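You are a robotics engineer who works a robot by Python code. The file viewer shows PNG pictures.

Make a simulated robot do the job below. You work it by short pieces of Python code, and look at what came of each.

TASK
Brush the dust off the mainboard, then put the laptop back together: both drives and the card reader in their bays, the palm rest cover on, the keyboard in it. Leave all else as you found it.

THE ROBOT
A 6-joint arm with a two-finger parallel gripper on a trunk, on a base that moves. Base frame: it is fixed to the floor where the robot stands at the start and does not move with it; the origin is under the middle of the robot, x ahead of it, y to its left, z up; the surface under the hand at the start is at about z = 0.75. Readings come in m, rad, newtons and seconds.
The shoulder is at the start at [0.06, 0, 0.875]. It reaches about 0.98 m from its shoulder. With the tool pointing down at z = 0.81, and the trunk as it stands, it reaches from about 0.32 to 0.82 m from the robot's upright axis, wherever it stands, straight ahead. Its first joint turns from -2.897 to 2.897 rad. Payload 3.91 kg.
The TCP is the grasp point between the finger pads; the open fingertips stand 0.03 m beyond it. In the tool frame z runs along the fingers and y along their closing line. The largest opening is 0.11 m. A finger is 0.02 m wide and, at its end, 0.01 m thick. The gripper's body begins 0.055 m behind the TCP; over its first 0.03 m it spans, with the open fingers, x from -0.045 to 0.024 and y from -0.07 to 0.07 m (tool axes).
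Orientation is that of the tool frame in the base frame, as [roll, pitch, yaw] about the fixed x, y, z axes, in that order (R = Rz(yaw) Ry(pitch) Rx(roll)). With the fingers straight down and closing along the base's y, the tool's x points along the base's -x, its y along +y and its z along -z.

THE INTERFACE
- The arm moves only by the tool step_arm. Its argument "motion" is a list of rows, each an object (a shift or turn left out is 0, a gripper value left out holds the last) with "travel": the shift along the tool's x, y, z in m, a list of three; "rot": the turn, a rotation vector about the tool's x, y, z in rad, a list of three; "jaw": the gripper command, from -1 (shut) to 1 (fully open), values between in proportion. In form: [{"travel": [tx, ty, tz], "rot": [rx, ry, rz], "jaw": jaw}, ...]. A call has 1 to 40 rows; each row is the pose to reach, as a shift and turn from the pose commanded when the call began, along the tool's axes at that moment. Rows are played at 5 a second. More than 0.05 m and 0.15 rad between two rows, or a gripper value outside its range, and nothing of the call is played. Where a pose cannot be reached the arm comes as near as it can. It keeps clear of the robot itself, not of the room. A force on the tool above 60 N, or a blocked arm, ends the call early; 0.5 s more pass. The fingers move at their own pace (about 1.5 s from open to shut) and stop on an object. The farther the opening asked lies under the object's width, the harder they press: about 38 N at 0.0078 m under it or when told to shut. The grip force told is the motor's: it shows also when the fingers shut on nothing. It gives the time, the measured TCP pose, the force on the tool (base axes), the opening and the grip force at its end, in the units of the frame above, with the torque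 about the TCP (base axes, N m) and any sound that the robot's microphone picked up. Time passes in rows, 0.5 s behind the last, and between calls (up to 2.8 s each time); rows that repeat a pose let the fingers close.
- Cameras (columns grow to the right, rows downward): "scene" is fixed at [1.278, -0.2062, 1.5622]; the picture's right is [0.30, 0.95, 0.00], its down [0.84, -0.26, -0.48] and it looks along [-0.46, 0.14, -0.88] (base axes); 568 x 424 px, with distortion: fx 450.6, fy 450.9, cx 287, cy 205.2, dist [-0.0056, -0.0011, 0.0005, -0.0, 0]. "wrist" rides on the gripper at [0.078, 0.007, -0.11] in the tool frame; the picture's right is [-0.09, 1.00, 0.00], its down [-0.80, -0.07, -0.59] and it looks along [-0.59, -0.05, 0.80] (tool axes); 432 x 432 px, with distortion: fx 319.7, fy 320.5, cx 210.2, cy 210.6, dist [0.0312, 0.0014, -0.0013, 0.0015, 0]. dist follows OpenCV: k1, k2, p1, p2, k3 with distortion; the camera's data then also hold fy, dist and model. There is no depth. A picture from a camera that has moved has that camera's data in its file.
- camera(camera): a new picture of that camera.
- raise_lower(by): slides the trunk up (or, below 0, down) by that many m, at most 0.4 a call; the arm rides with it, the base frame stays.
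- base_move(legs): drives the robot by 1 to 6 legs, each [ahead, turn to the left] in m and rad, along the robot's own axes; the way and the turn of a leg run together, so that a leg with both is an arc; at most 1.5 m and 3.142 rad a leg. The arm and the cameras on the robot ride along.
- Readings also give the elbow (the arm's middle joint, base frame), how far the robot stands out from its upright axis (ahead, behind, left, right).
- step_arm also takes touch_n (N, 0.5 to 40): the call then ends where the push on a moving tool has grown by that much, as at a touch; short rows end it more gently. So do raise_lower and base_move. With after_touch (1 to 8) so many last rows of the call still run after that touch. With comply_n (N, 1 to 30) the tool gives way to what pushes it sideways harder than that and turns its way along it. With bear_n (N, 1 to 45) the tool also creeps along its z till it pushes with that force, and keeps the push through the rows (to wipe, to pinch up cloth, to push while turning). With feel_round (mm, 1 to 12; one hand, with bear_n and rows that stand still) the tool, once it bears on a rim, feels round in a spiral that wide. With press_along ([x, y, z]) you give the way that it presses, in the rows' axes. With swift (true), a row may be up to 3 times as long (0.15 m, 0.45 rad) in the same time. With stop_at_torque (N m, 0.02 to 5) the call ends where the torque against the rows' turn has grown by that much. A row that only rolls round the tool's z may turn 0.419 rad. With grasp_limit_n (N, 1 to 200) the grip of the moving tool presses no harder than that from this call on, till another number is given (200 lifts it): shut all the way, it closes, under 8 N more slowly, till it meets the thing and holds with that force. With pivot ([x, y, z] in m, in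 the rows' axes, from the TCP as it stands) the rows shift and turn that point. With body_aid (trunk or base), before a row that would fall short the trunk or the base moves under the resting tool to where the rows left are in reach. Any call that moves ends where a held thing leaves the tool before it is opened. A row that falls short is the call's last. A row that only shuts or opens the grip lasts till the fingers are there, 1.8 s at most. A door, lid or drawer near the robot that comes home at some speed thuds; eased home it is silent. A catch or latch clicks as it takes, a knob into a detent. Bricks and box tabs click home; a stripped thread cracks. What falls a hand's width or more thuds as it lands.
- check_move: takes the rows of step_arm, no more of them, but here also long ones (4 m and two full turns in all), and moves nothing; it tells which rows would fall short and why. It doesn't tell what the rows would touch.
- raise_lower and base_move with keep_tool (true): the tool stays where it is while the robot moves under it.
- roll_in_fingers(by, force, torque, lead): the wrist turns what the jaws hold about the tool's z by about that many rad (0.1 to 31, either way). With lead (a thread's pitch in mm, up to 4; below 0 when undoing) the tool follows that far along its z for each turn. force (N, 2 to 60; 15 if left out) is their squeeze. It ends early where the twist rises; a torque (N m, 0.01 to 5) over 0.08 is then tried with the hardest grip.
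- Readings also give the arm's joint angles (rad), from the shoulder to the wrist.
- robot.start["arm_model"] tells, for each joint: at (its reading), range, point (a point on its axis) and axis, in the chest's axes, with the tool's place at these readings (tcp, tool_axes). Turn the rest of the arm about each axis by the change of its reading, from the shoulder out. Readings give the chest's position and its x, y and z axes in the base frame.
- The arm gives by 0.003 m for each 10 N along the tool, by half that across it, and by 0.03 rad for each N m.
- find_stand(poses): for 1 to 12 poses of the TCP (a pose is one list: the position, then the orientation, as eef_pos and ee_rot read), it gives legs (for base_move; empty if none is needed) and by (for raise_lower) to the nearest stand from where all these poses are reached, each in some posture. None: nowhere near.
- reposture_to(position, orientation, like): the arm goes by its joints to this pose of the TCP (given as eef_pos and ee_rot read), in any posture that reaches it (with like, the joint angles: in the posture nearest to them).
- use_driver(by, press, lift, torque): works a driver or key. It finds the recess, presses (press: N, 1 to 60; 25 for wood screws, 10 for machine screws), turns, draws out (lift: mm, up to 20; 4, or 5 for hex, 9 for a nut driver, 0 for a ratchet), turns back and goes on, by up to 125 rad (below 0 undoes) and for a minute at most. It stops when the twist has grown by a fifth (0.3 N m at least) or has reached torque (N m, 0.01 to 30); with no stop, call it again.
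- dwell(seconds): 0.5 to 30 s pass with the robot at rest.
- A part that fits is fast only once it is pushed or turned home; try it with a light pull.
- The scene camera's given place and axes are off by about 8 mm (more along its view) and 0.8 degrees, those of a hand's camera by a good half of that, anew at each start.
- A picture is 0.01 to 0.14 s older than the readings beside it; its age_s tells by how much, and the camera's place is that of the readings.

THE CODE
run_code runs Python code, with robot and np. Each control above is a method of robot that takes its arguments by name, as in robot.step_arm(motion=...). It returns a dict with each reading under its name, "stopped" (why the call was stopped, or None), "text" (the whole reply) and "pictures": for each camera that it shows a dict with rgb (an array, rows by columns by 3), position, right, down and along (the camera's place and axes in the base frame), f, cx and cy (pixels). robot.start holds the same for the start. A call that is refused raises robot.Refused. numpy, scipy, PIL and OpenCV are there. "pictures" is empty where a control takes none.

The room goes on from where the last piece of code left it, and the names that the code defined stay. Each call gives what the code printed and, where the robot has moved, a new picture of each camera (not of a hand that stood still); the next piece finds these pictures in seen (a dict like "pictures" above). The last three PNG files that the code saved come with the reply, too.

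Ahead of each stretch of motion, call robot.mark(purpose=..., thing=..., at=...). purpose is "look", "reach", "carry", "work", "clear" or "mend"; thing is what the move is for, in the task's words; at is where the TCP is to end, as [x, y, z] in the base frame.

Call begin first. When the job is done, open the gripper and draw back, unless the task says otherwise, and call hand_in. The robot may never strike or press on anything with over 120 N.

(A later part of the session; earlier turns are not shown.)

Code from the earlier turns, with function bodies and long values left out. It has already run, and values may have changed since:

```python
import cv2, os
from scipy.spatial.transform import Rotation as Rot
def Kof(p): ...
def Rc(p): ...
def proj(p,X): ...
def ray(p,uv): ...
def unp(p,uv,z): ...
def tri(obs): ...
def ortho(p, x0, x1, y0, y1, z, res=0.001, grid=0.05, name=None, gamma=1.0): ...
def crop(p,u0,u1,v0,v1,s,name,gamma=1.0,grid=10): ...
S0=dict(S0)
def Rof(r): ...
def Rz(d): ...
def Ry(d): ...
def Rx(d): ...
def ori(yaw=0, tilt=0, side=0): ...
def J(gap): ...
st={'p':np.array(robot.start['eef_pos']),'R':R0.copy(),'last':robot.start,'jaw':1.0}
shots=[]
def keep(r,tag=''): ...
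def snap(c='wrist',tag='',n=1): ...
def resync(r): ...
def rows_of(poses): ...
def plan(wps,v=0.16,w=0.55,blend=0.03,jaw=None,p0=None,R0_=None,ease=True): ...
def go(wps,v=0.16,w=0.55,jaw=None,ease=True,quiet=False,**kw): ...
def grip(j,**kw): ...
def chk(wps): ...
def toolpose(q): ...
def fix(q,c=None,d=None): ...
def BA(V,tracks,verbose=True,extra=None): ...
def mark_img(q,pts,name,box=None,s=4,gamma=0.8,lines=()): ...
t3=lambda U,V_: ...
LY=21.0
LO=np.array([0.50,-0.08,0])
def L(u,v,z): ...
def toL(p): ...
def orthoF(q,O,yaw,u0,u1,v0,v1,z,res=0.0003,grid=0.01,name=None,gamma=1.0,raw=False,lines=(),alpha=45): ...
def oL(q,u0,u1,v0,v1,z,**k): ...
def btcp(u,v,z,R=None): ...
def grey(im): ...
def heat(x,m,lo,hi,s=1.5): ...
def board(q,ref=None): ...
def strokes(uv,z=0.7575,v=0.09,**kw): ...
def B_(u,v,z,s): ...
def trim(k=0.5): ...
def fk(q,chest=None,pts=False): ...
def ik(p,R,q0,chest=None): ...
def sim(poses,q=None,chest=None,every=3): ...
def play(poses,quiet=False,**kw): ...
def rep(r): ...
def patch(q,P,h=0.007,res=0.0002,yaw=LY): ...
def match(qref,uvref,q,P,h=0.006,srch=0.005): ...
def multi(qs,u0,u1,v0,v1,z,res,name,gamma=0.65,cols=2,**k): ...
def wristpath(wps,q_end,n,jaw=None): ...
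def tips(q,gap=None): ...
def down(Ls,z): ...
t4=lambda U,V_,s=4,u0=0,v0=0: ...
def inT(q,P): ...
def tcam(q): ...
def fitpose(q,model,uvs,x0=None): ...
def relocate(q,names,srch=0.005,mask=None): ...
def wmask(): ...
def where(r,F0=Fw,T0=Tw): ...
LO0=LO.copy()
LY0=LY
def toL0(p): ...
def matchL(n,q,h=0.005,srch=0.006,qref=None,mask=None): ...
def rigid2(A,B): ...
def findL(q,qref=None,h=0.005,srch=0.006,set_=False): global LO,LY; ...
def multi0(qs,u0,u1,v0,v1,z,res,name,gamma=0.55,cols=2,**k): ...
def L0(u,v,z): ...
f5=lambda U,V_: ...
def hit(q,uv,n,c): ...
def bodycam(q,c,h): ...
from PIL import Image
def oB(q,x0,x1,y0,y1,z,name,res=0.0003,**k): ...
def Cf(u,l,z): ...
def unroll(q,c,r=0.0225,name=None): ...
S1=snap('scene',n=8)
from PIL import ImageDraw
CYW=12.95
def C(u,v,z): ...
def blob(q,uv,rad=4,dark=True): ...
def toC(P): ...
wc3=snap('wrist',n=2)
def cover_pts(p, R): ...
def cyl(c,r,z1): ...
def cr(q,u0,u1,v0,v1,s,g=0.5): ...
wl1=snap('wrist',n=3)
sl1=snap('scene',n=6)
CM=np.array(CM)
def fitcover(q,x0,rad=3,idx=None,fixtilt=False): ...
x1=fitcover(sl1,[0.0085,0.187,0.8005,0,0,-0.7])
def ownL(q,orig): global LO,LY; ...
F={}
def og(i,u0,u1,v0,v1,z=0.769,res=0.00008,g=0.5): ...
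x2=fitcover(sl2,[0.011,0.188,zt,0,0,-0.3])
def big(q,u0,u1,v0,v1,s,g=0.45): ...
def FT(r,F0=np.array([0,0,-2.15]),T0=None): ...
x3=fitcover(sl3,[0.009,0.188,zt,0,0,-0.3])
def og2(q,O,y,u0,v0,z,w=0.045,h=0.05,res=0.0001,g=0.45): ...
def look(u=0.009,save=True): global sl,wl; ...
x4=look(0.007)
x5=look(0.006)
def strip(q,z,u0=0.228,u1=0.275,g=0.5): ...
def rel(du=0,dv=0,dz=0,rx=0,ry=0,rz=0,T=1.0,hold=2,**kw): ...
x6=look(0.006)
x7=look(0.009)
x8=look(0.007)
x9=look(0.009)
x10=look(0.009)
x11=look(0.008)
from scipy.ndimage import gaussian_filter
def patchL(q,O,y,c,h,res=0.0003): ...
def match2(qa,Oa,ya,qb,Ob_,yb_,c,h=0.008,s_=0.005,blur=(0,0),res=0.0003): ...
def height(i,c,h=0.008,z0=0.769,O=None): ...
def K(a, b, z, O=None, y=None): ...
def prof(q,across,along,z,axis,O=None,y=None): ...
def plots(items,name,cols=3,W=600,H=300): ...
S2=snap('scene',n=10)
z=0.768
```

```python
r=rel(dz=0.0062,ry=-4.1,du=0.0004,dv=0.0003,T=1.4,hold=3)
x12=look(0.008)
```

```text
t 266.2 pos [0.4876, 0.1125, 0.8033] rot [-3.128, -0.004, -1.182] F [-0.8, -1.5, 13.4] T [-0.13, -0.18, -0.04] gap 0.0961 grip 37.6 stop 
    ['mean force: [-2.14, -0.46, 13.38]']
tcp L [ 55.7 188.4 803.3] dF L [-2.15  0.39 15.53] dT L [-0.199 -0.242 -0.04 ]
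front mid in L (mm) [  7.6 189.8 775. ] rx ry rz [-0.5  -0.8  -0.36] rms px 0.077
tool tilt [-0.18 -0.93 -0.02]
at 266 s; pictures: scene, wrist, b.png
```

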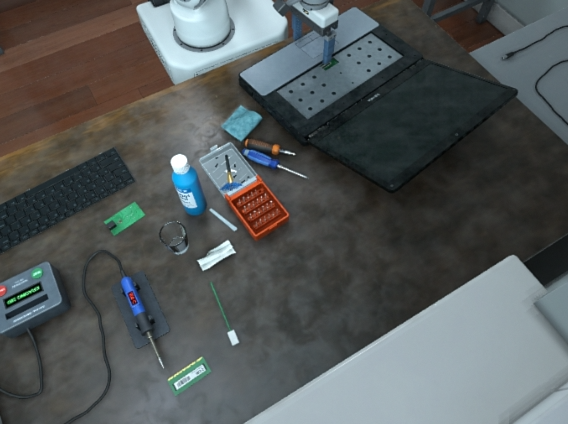

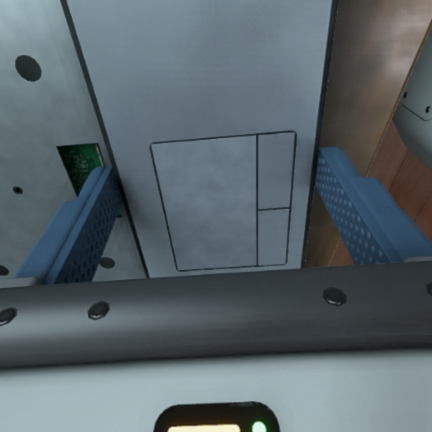

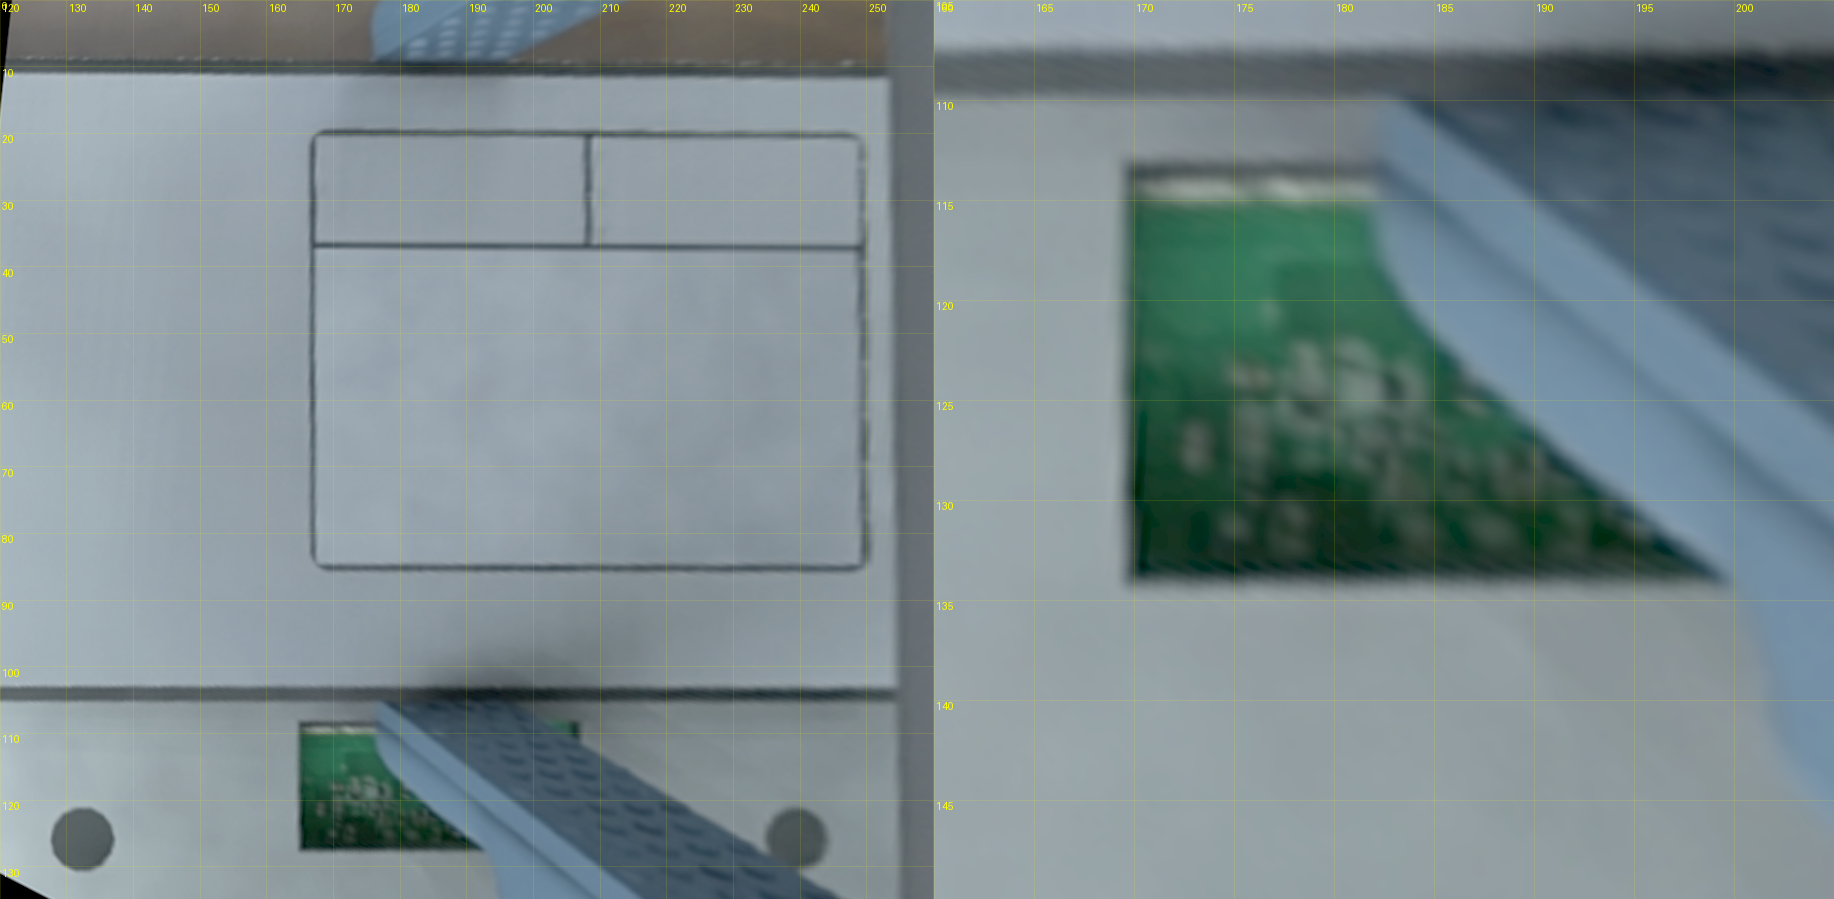

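```python
I=[np.array(Image.fromarray((255*(shots[i]['rgb'][:290]/255.)**0.55).astype(np.uint8)).resize((864,580),Image.BICUBIC)) for i in(62,65,67,70)]
Image.fromarray(np.vstack([np.hstack(I[:2]),np.hstack(I[2:])])).save('a.png')
I=[np.array(orthoF(q,LO0,LY0,-0.035,0.065,0.0,0.18,0.755,res=0.0002,gamma=0.55,alpha=25)) for q in(shots[16],shots[7],shots[15],S0)]
Image.fromarray(np.vstack([np.hstack(I[:2]),np.hstack(I[2:])])).save('b.png')
for i in(7,8,15,16): print(i,np.round(toL0(fix(shots[i])['position']),4))
for i in(62,63,65,67,69,70): print(i,np.round(toL(fix(shots[i])['position']),4),np.round(toL(toolpose(shots[i])[0]),4))
```

```text
7 [0.0251 0.0763 1.0502]
8 [0.0714 0.2201 1.0496]
15 [5.000e-04 1.770e-01 9.706e-01]
16 [0.0477 0.1767 0.9718]
62 [-0.0099  0.1594  0.9099] [-0.0162  0.0811  0.8028]
63 [-0.0103  0.1602  0.8875] [-0.0171  0.0819  0.7805]
65 [0.0403 0.0119 0.9122] [0.044  0.0905 0.8053]
67 [0.0396 0.0148 0.9034] [0.0442 0.0926 0.7959]
69 [0.0392 0.0127 0.8998] [0.0446 0.0933 0.7944]
70 [ 0.0393 -0.0029  0.9526] [0.0444 0.075  0.8451]
at 266 s; pictures: a.png, b.png
```

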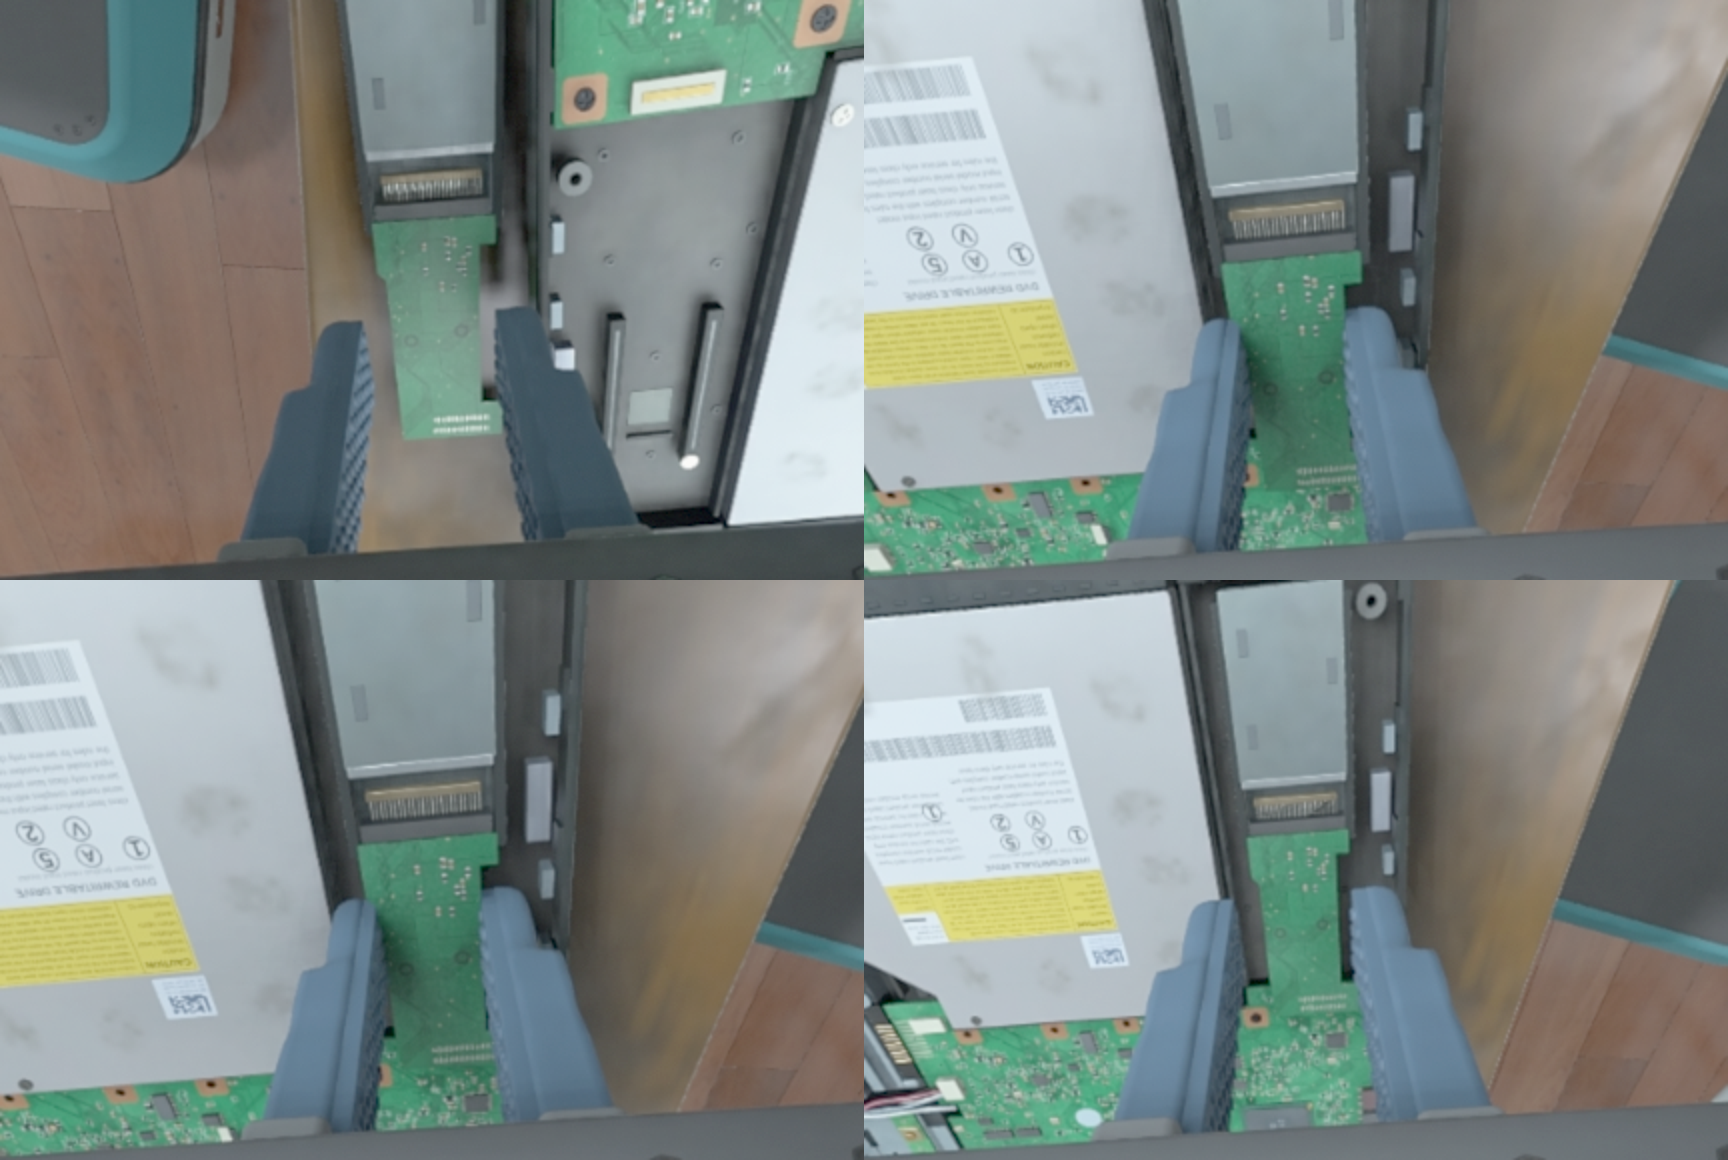

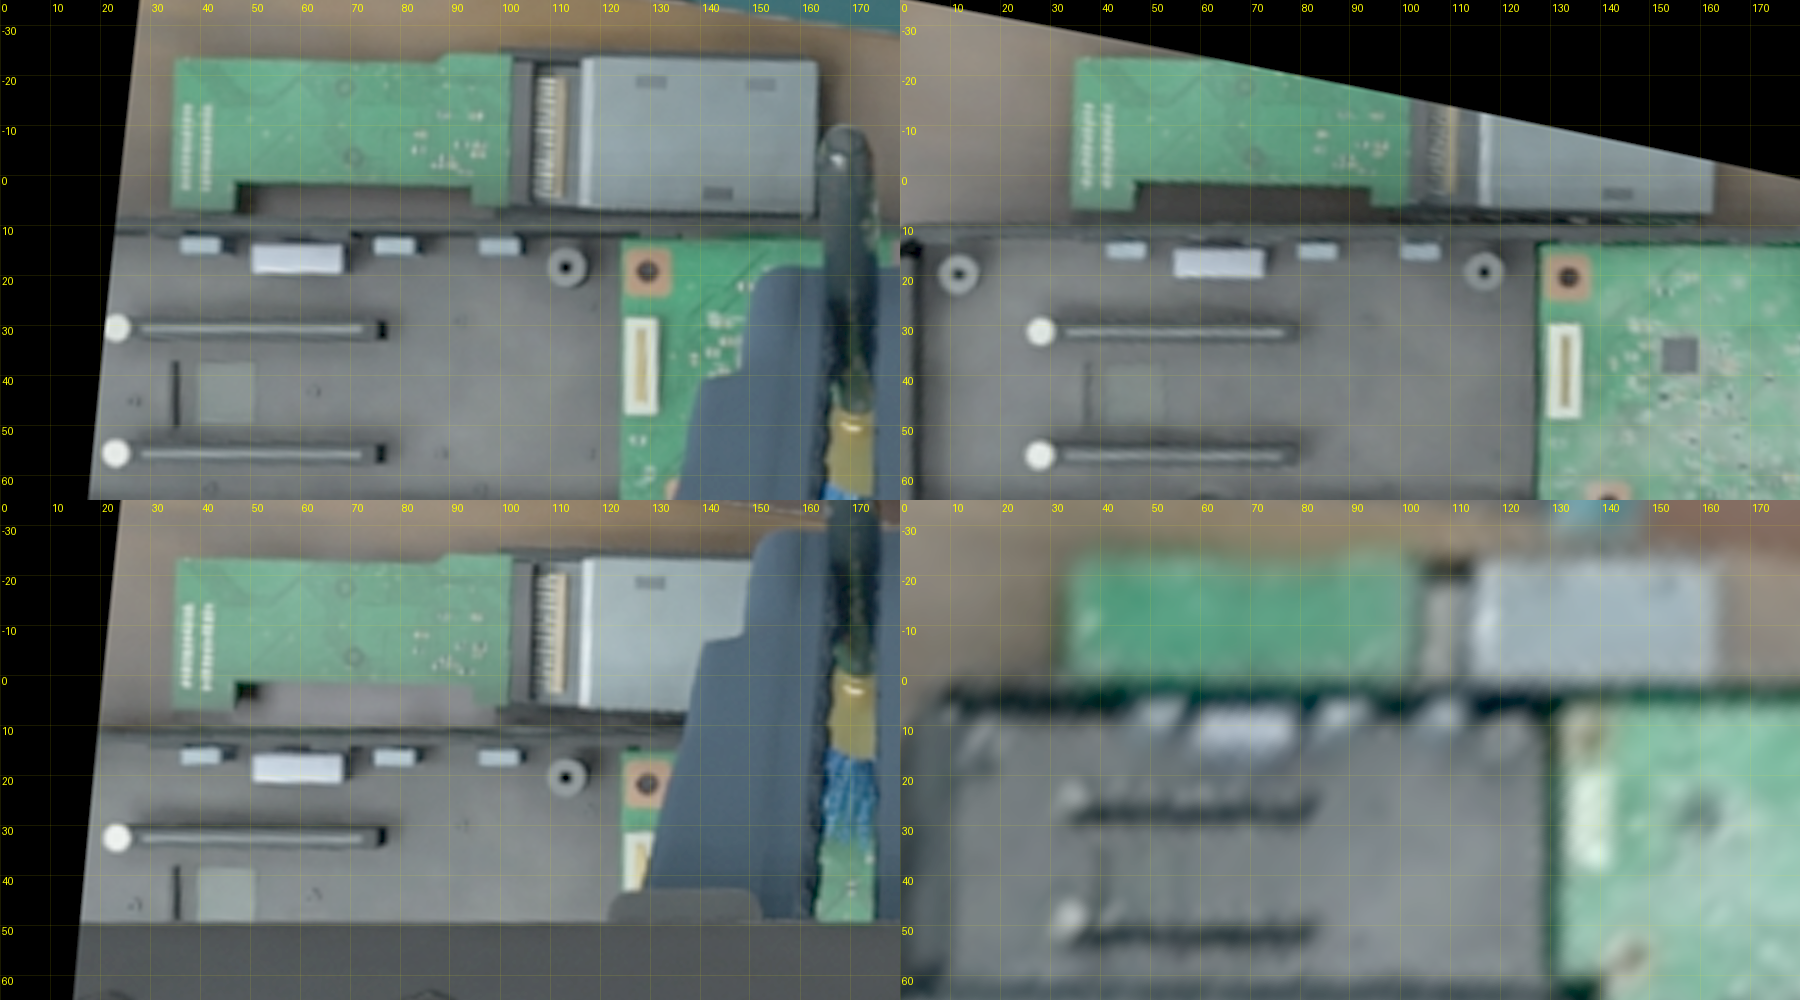

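```python
def relp(steps,**kw):
    p0,R0_=st['p'].copy(),st['R'].copy();P=[];prev=np.zeros(6)
    for tgt,n in steps:
        tgt=np.array(tgt,float)
        for k in range(1,n+1):
            x=prev+(tgt-prev)*k/n;P.append((p0+Rz(LY)@x[:3]*0.001,Rot.from_rotvec(Rz(LY)@np.radians(x[3:])).as_matrix()@R0_,None))
        prev=tgt
    r=play(P,quiet=True,**kw);rep(r);FT(r);return r
robot.mark(purpose='carry',thing='palm rest cover',at=[float(x) for x in L(0.058,0.188,0.805)])
r=relp([((0,0,7.8,0,-0.4,0),3),((1.8,0,7.8,0,-0.4,0),2),((1.8,0,4.0,0,-0.2,0),3),((1.8,0,4.0,0,-0.2,0),2)])
x13=look(0.0095)
```

```text
t 268.5 pos [0.4897, 0.1136, 0.805] rot [-3.128, -0.005, -1.173] F [-1.5, -3.3, 3.6] T [0.11, -0.13, 0.3] gap 0.0961 grip 38.0 stop 
    ['mean force: [-2.65, -0.73, 1.47]']
tcp L [ 58.1 188.6 805. ] dF L [-2.73  0.34  3.62] dT L [ 0.042 -0.287  0.3  ]
front mid in L (mm) [  9.  188.5 775.7] rx ry rz [-0.45 -0.73  0.13] rms px 0.095
tool tilt [-0.23 -0.93  0.5 ]
at 269 s; pictures: scene, wrist, b.png
```

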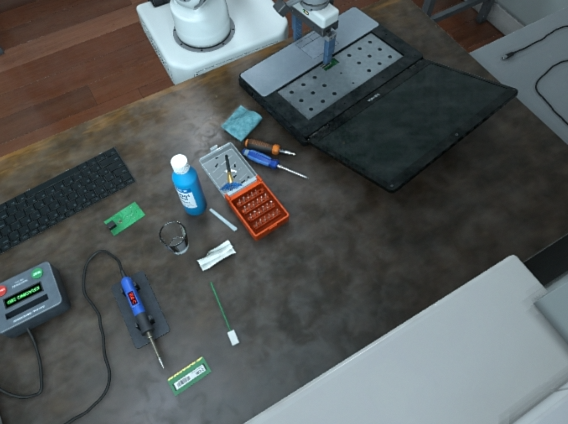

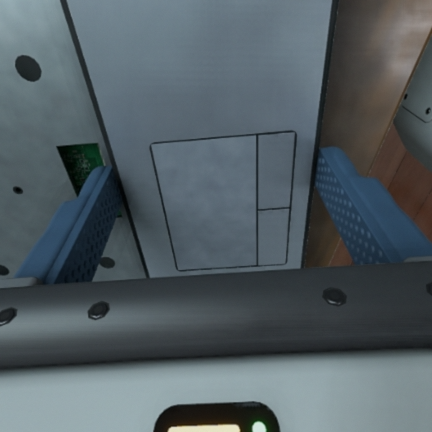

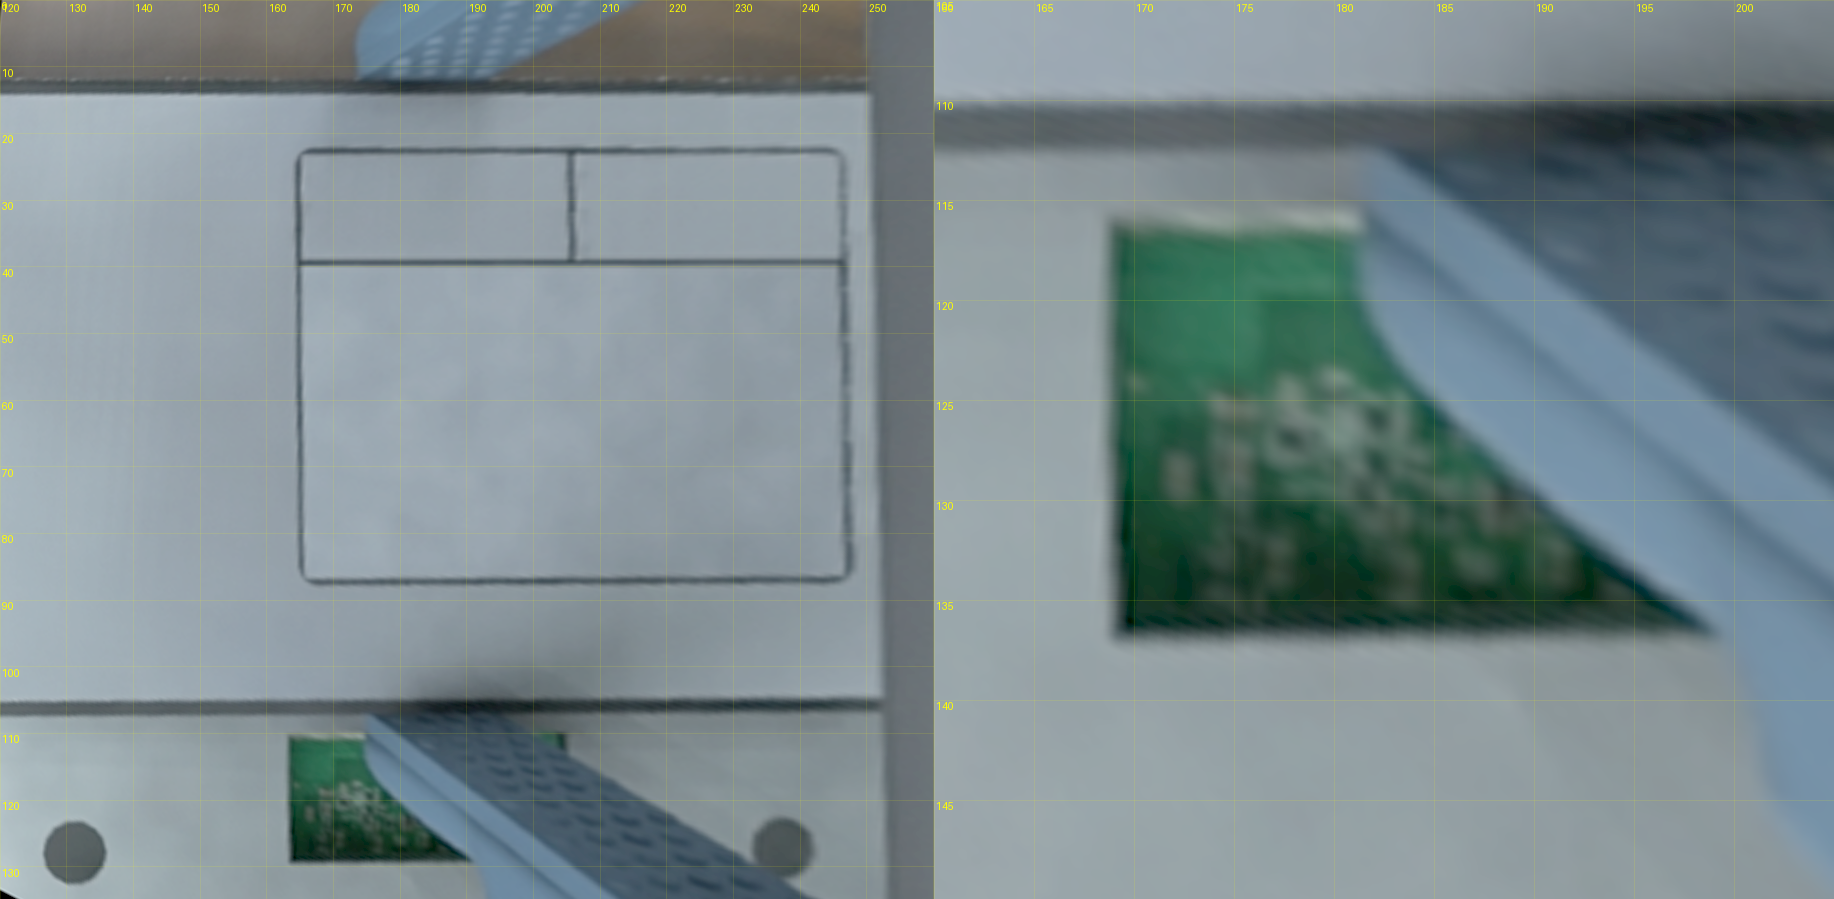

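```python
r=relp([((0,0.6,5.0,0.15,0,0),3),((0,0.6,5.0,0.15,0,0),3),((0,0.6,0.5,0.15,0,0),4),((0,0.6,0.5,0.15,0,0),2)])
x14=look(0.0095)
```

```text
t 271.0 pos [0.4905, 0.1129, 0.8047] rot [-3.123, 0.001, -1.181] F [-0.1, -0.8, 2.8] T [0.1, -0.06, 0.03] gap 0.0961 grip 37.3 stop 
    ['mean force: [-0.36, -0.51, 2.37]']
tcp L [ 58.6 187.7 804.7] dF L [-0.53 -0.33  4.52] dT L [ 0.059 -0.219  0.03 ]
front mid in L (mm) [  9.9 190.2 775.7] rx ry rz [-0.18 -0.93 -0.34] rms px 0.09
tool tilt [ 0.11 -1.21  0.04]
at 271 s; pictures: scene, wrist, b.png
```

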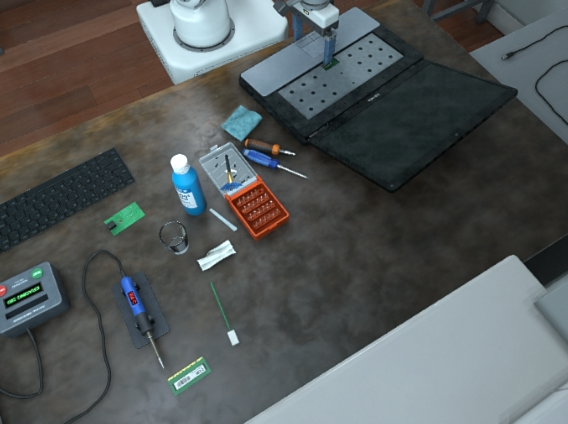

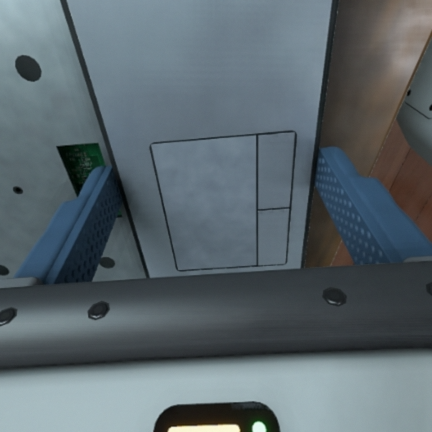

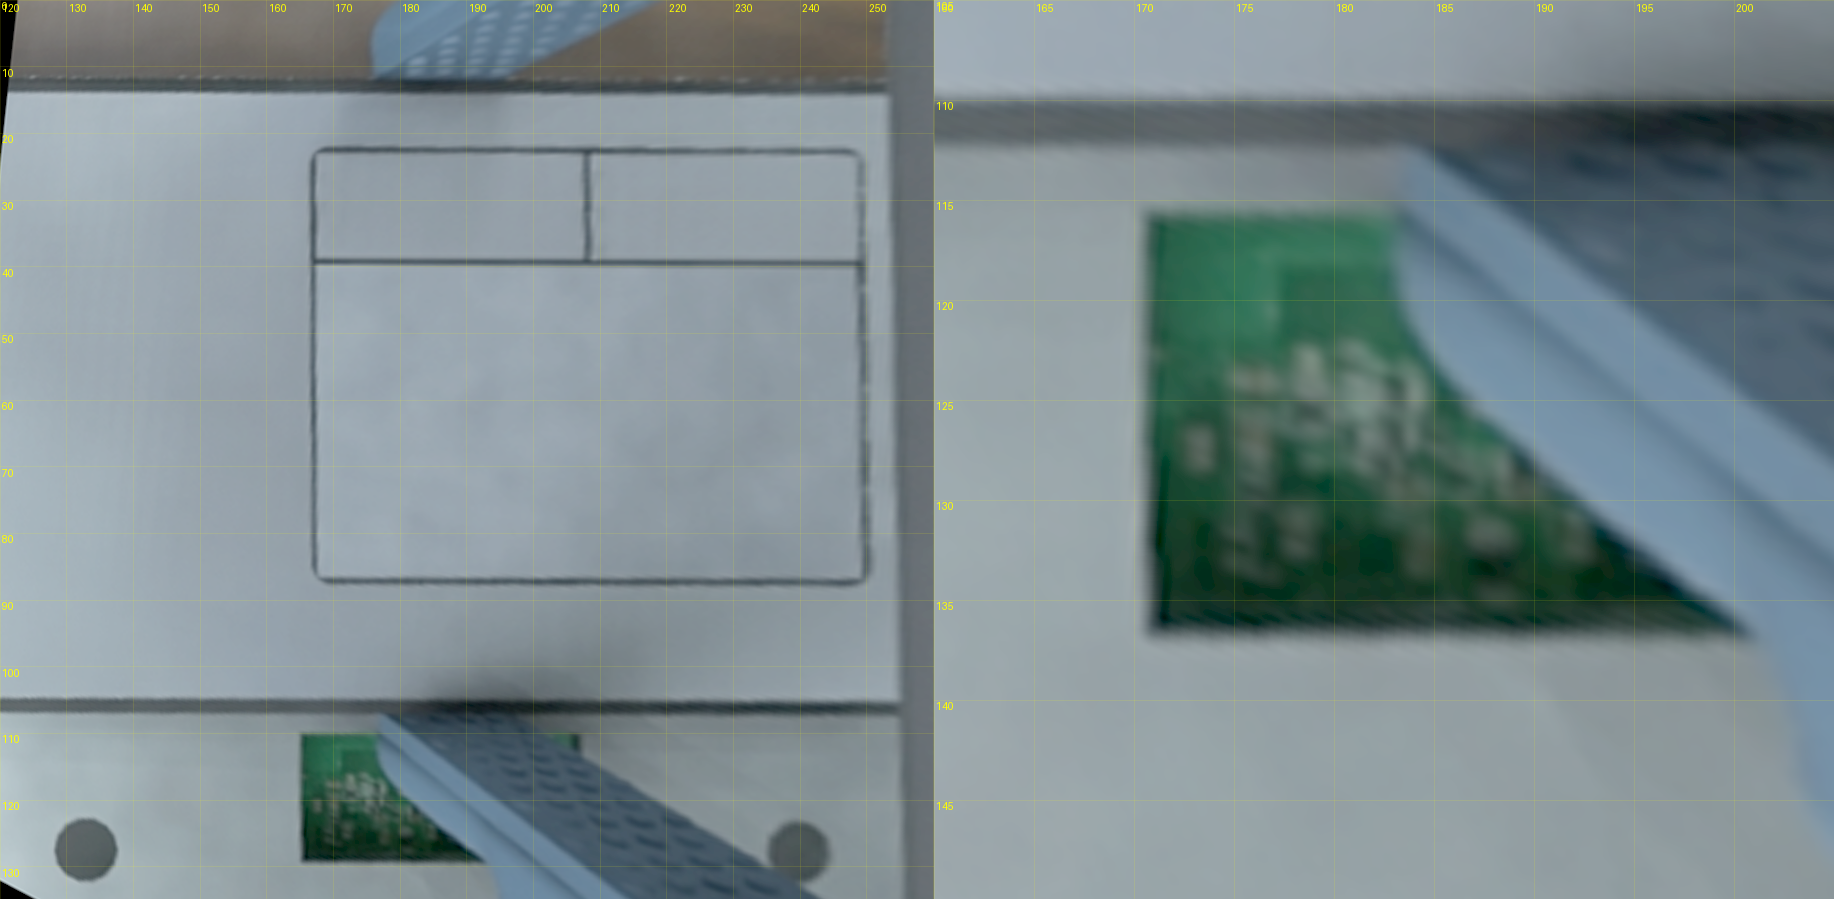

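```python
robot.mark(purpose='work',thing='palm rest cover',at=[float(x) for x in L(0.058,0.188,0.802)])
r=rel(dz=-0.0075,ry=2.9,du=-0.0003,T=1.6,hold=3)
x15=look(0.0095)
```

```text
t 273.3 pos [0.4906, 0.113, 0.8048] rot [-3.126, 0.0, -1.182] F [-3.9, -3.8, 20.9] T [0.58, -1.32, 0.02] gap 0.096 grip 37.7 stop 
    ['mean force: [-3.79, -3.32, 21.03]']
tcp L [ 58.7 187.7 804.8] dF L [-4.77 -1.62 23.18] dT L [ 0.02  -1.566  0.02 ]
front mid in L (mm) [ 10.1 189.9 776. ] rx ry rz [-0.09 -0.89 -0.31] rms px 0.088
tool tilt [ 0.05 -1.04 -0.02]
at 273 s; pictures: scene, wrist, b.png
```

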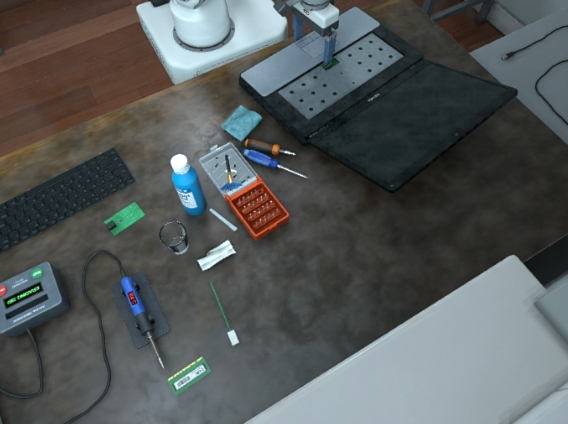

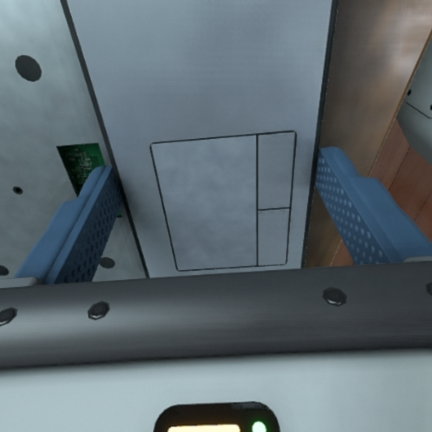

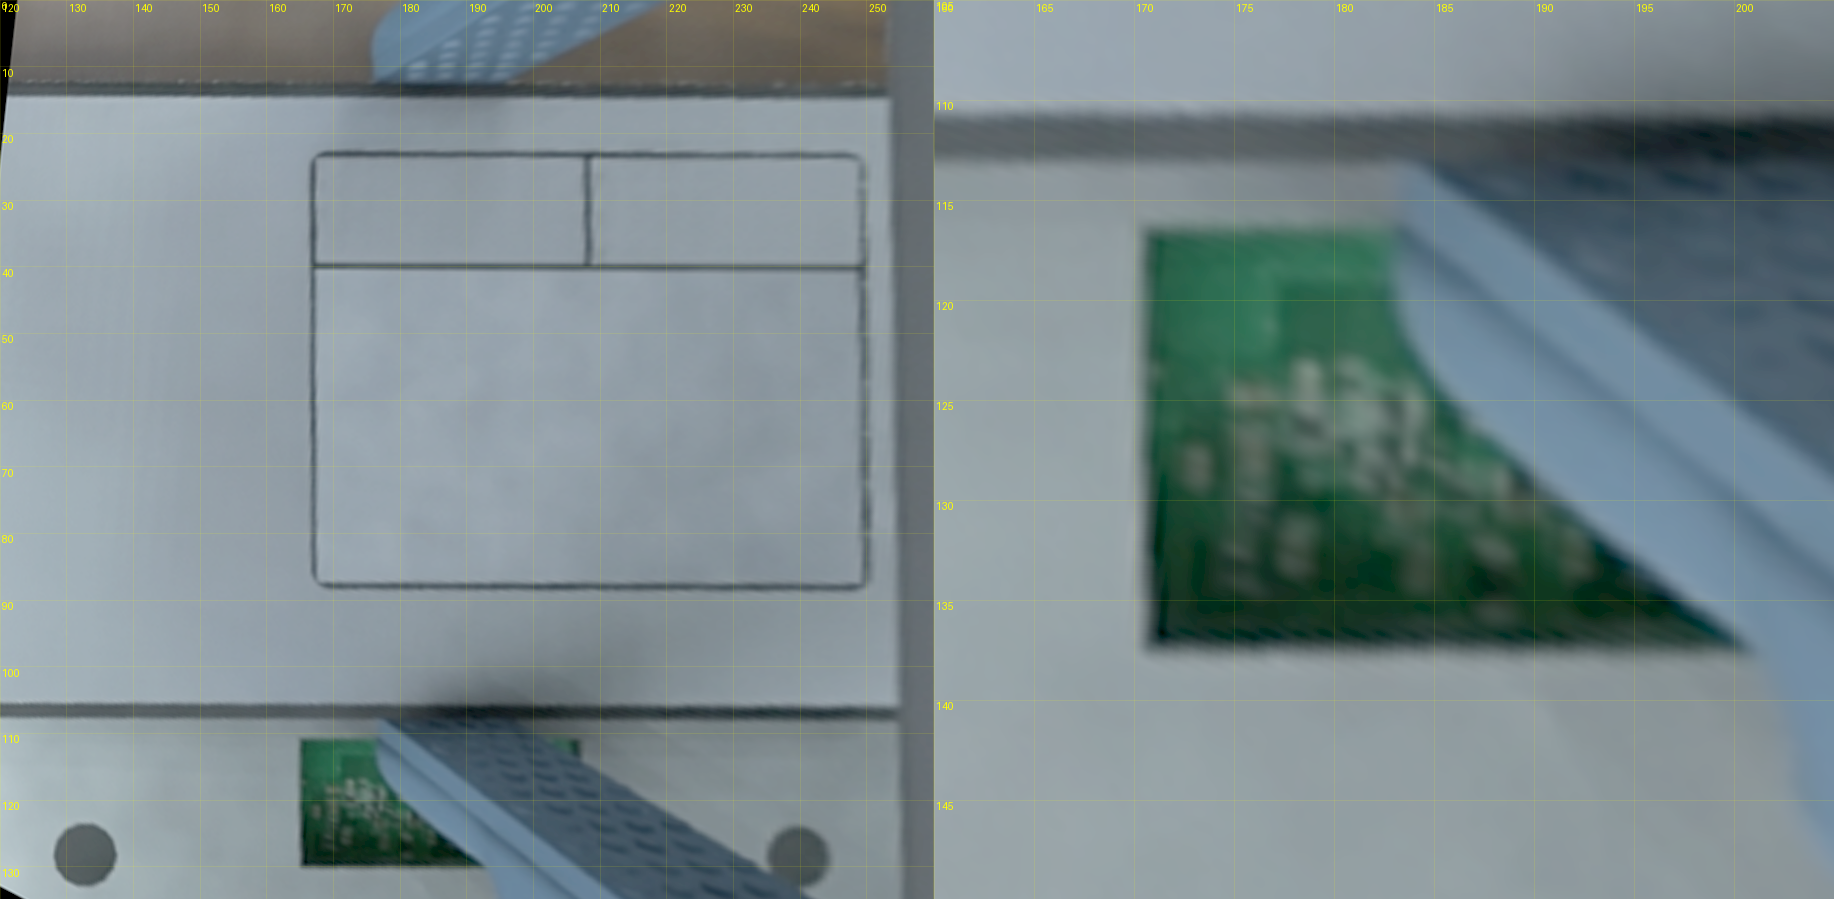

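```python
i0=[i for i,q in enumerate(shots) if q is wl1][0]
pairs=[(shots[i],shots[i+1]) for i in range(i0,len(shots)-1) if shots[i]['rgb'].shape[1]==432 and shots[i+1]['rgb'].shape[1]!=432]
print(len(pairs))
# camera in the cover's frame, by PnP on touchpad, slot and dots
Mw=np.array([(0.0111,0.0205,0),(0.0280,0.0205,0),(0.0280,-0.0211,0),(0.0280,0.0622,0),(0.1190,-0.0553,-0.0045),(0.1488,-0.0001,-0.0045)])
def cam_in_cover(qref,O,y,ztop):
    f=fix(qref);Rr=Rz(y);P=Rr.T@(f['position']-np.array([O[0],O[1],ztop]))
    return P,np.array([Rr.T@f[k] for k in('right','down','along')])
# wc3: cover on the table, front edge at C u=-1.9 (as read in its picture), divider at 20.5
Pc,Ac=cam_in_cover(wc3,C(-0.0019,0.0,0),CYW,0.7555)
def covercam(q,x):
    R=Rz(LY)@Rot.from_euler('xyz',x[3:],degrees=True).as_matrix();o=dict(q);o['position']=L(*x[:3])+R@Pc
    o['right'],o['down'],o['along']=[R@a for a in Ac];o['fixed']=True;return o
f_=covercam(wl1,np.array([0,0,0.8,0,0,0.]));print(np.round(toL(unp(f_,blob(wl1,(29,68),16),0.7955))*1000,1),np.round(toL(unp(f_,blob(wl1,(18,190),7),0.7955))*1000,1))
ref=lambda c,h: patchL(shots[10],LO0,LY0,c,h,0.0001)
out=[]
x=np.array([0.007,0.190,0.7994,0,0,-0.5])
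inits=[x1,x2,x3,x4,x5,x6,x7,x8,x9,x10,x11,x12,x13,x14,x15]
camS=toL(fix(S1)['position'])
for k,((qw,qs),x) in enumerate(zip(pairs,inits)):
    x=x.copy();ray_=(camS-(x[:3]+[0.15,0,0]));ray_/=ray_[2]
    for it in range(3):
        c=np.array([0.1245,0.181,0.7652]) if k else np.array([0.128,0.187,0.7652])
        T=ref(c,0.0045).mean(2);I=patchL(covercam(qw,x),LO,LY,c,0.0085,0.0001).mean(2)
        hp=lambda a:gaussian_filter(a,3)-gaussian_filter(a,20)
        m=cv2.matchTemplate(hp(I),hp(T),cv2.TM_CCOEFF_NORMED);_,mv,_,(xx,yy)=cv2.minMaxLoc(m);d=np.array([yy,xx])*0.0001-0.004
        kk=ray_[:2]+np.array([0.49,0.47]);dz=-(d[0]/kk[0]);x[:3]+=ray_*dz
    z=lambda a,b:(x[2]-a*np.radians(x[4])+b*np.radians(x[3]))*1000
    print(k+1,'front u,v,z',np.round(x[:3]*1000,1),'tilt',np.round(x[3:],2),'v resid',round(d[1]*1000,1),'m',round(mv,2),'| z mid',round(z(0.119,0),1),'reader',round(z(0.03,-0.05),1),'backL,R',round(z(0.236,-0.146),1),round(z(0.236,0.137),1))
    out.append(x)
```

```text
15
[119.1 -54.9 795.5] [1.492e+02 4.000e-01 7.955e+02]
1 front u,v,z [  8.1 189.4 801.2] tilt [-0.22  0.15 -0.58] v resid 0.6 m 0.58 | z mid 800.9 reader 801.3 backL,R 801.2 800.1
2 front u,v,z [ 10.8 187.8 785. ] tilt [-0.24 -0.   -0.32] v resid 0.3 m 0.59 | z mid 785.0 reader 785.2 backL,R 785.6 784.5
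3 front u,v,z [ 10.  188.3 777.3] tilt [-0.1  -0.85 -0.2 ] v resid 0.5 m 0.5 | z mid 779.1 reader 777.9 backL,R 781.1 780.6
4 front u,v,z [  9.  189.  779.6] tilt [-0.05 -0.26 -0.38] v resid 0.6 m 0.62 | z mid 780.1 reader 779.7 backL,R 780.8 780.5
5 front u,v,z [  5.5 187.8 780.1] tilt [ 0.16  0.27 -0.42] v resid 0.6 m 0.64 | z mid 779.5 reader 779.8 backL,R 778.6 779.4
6 front u,v,z [  5.3 187.5 777.5] tilt [-0.16 -0.43 -0.38] v resid 0.6 m 0.63 | z mid 778.4 reader 777.9 backL,R 779.7 778.9
7 front u,v,z [  5.4 186.3 777.7] tilt [-0.18 -0.36 -0.14] v resid 0.6 m 0.61 | z mid 778.4 reader 778.0 backL,R 779.6 778.7
8 front u,v,z [  6.2 188.1 777.4] tilt [-0.18 -0.46 -0.18] v resid 0.7 m 0.68 | z mid 778.4 reader 777.8 backL,R 779.8 778.9
9 front u,v,z [  8.8 188.3 777. ] tilt [-0.13 -0.59 -0.33] v resid 0.6 m 0.6 | z mid 778.2 reader 777.4 backL,R 779.8 779.1
10 front u,v,z [  8.8 188.4 777. ] tilt [-0.09 -0.55 -0.35] v resid 0.6 m 0.6 | z mid 778.2 reader 777.4 backL,R 779.5 779.1
11 front u,v,z [  8.8 188.5 777. ] tilt [-0.08 -0.53 -0.36] v resid 0.7 m 0.6 | z mid 778.1 reader 777.4 backL,R 779.4 779.0
12 front u,v,z [  8.8 188.5 776.7] tilt [-0.5  -0.8  -0.36] v resid 0.7 m 0.55 | z mid 778.4 reader 777.6 backL,R 781.3 778.8
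13 front u,v,z [  9.8 187.7 776.8] tilt [-0.45 -0.73  0.13] v resid 0.6 m 0.52 | z mid 778.3 reader 777.6 backL,R 781.0 778.8
14 front u,v,z [ 10.8 189.1 777.1] tilt [-0.18 -0.93 -0.34] v resid 0.6 m 0.53 | z mid 779.0 reader 777.7 backL,R 781.4 780.5
15 front u,v,z [ 10.8 189.  777.1] tilt [-0.09 -0.89 -0.31] v resid 0.5 m 0.52 | z mid 778.9 reader 777.6 backL,R 781.0 780.5
at 273 s; pictures: none, as the robot has not moved
```

```python
r=rel(dz=-0.0075,ry=2.3,du=-0.0008,dv=-0.0003,T=1.2,hold=3)
x16=look(0.0095,save=False)
```

```text
t 275.2 pos [0.4906, 0.1131, 0.8048] rot [-3.127, 0.0, -1.182] F [-3.7, -8.0, 39.3] T [0.81, -2.5, -0.02] gap 0.096 grip 38.2 stop 
    ['mean force: [-4.29, -7.48, 39.02]']
tcp L [ 58.7 187.8 804.8] dF L [-6.83 -5.27 41.17] dT L [-0.219 -2.745 -0.02 ]
front mid in L (mm) [  9.8 190.4 775.7] rx ry rz [-0.04 -0.8  -0.35] rms px 0.119
tool tilt [ 0.05 -0.98 -0.02]
at 275 s; pictures: scene, wrist
```

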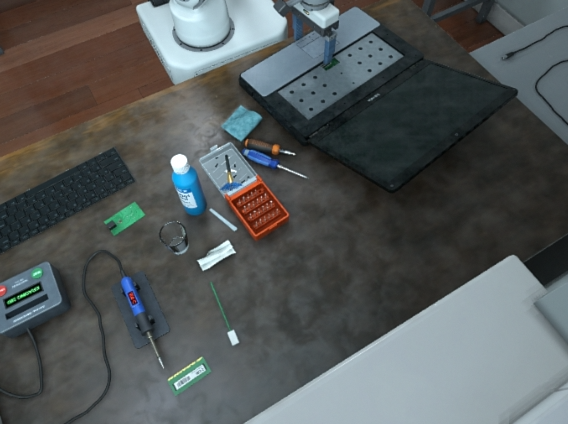

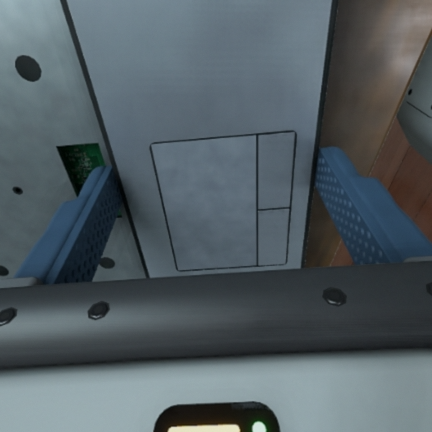

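```python
robot.mark(purpose='clear',thing='palm rest cover',at=[float(x) for x in L(0.058,0.188,0.84)])
r=relp([((1.1,0.3,15.8,0,-5.2,0),5),((1.1,0.3,15.8,0,-5.2,0),2)])
print(r['text'][:300])
```

```text
t 276.7 pos [0.4904, 0.1133, 0.8049] rot [-3.127, -0.001, -1.182] F [1.0, -0.4, 0.1] T [0.02, 0.03, 0.0] gap 0.0961 grip 37.9 stop 
    ['mean force: [-0.82, 0.06, 0.62]']
tcp L [ 58.6 188.1 804.9] dF L [-0.73  0.37  2.77] dT L [ 0.02  -0.105  0.   ]
t: 276.7
eef_pos: [0.4904, 0.1133, 0.8049]
ee_rot: [-3.127, -0.001, -1.182]
wrist_force: [1.0, -0.4, 0.1]
mean force: [-0.82, 0.06, 0.62]
ft_torque: [0.02, 0.03, 0.0]
finger_gap: 0.0961
grip_force: 37.9
joint angles: [-0.616, 0.031, 0.0, 2.428, -0.01, 0.668, -1.147]
elbow: [0.3053, -0.0788, 1.2736]
at 277 s; pictures: scene, wrist
```

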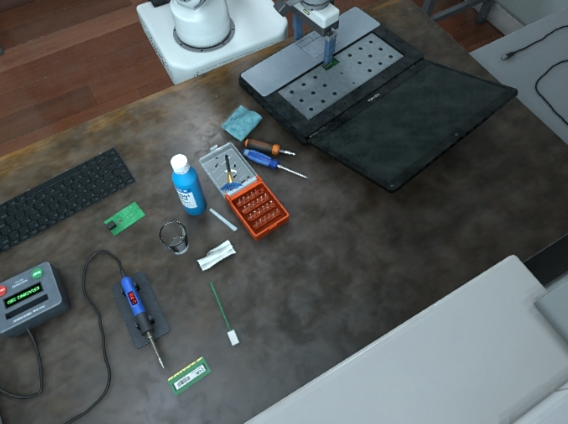

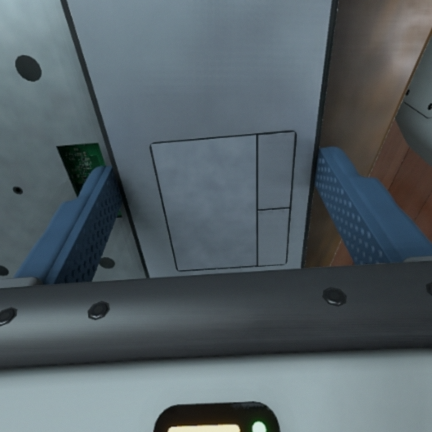

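```python
r=grip(J(0.104),quiet=True)
resync(r);p0=st['p'].copy()
robot.mark(purpose='reach',thing='keyboard',at=[0.708,-0.51,0.782])
wps=[(p0+[0,0,0.028],ori(LY+90),0.07),(L(0.115,-0.02,0.832),ori(111),0.16),(L(0.125,-0.064,0.815),ori(110),0.1)]
P=plan(wps,w=0.5)
P=[(p,R,(J(0.104) if i<3 else 1.0)) for i,(p,R,_) in enumerate(P)]
r=play(P)
wside=snap('wrist',n=6);S3=snap('scene',n=8)
x17=fitcover(S3,[0.0099,0.190,0.7757,0,-0.9,-0.33],idx=[i for i in range(20) if CM[i,1]>-0.06])
Image.fromarray(big(wside,0,432,170,300,4,0.45)).save('a.png')
```

```text
resid mm [-0.8 -1.4  0.8]
t 280.7 pos [0.649, -0.0928, 0.8142] rot [3.136, -0.002, -1.222] F [0.5, -0.1, -0.1] T [-0.03, 0.0, 0.0] gap 0.1099 grip 0.0 stop 
front mid in L (mm) [  9.1 190.5 775.6] rx ry rz [-0.06 -0.97 -0.4 ] rms px 0.069
at 281 s; pictures: scene, wrist, a.png
```

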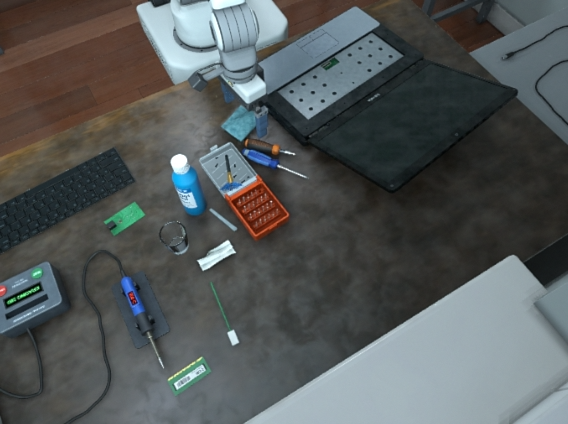

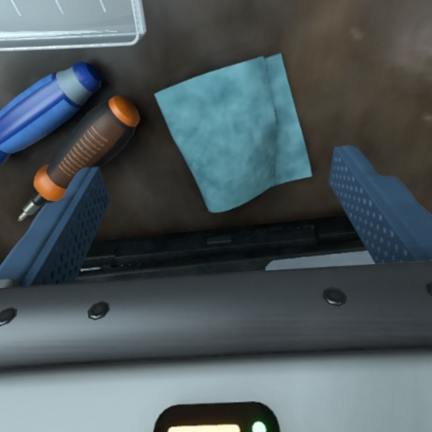

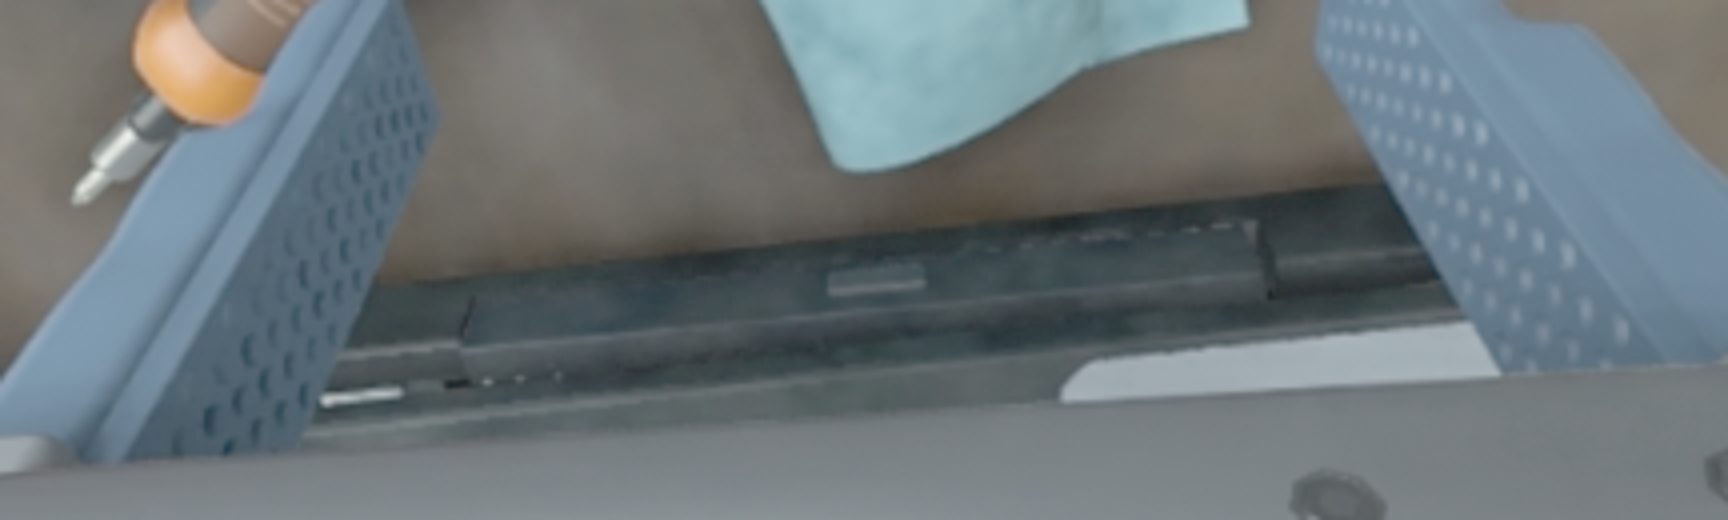

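```python
KO=np.array([0.617,-0.382,0]);KY=16.5
orthoF(S3,KO,KY,-0.03,0.14,-0.33,0.03,0.754,res=0.00022,name='a.png',gamma=0.5,alpha=30)
Image.fromarray(big(wside,60,380,215,285,5,0.4)).save('b.png')
```

```text
at 281 s; pictures: a.png, b.png
```

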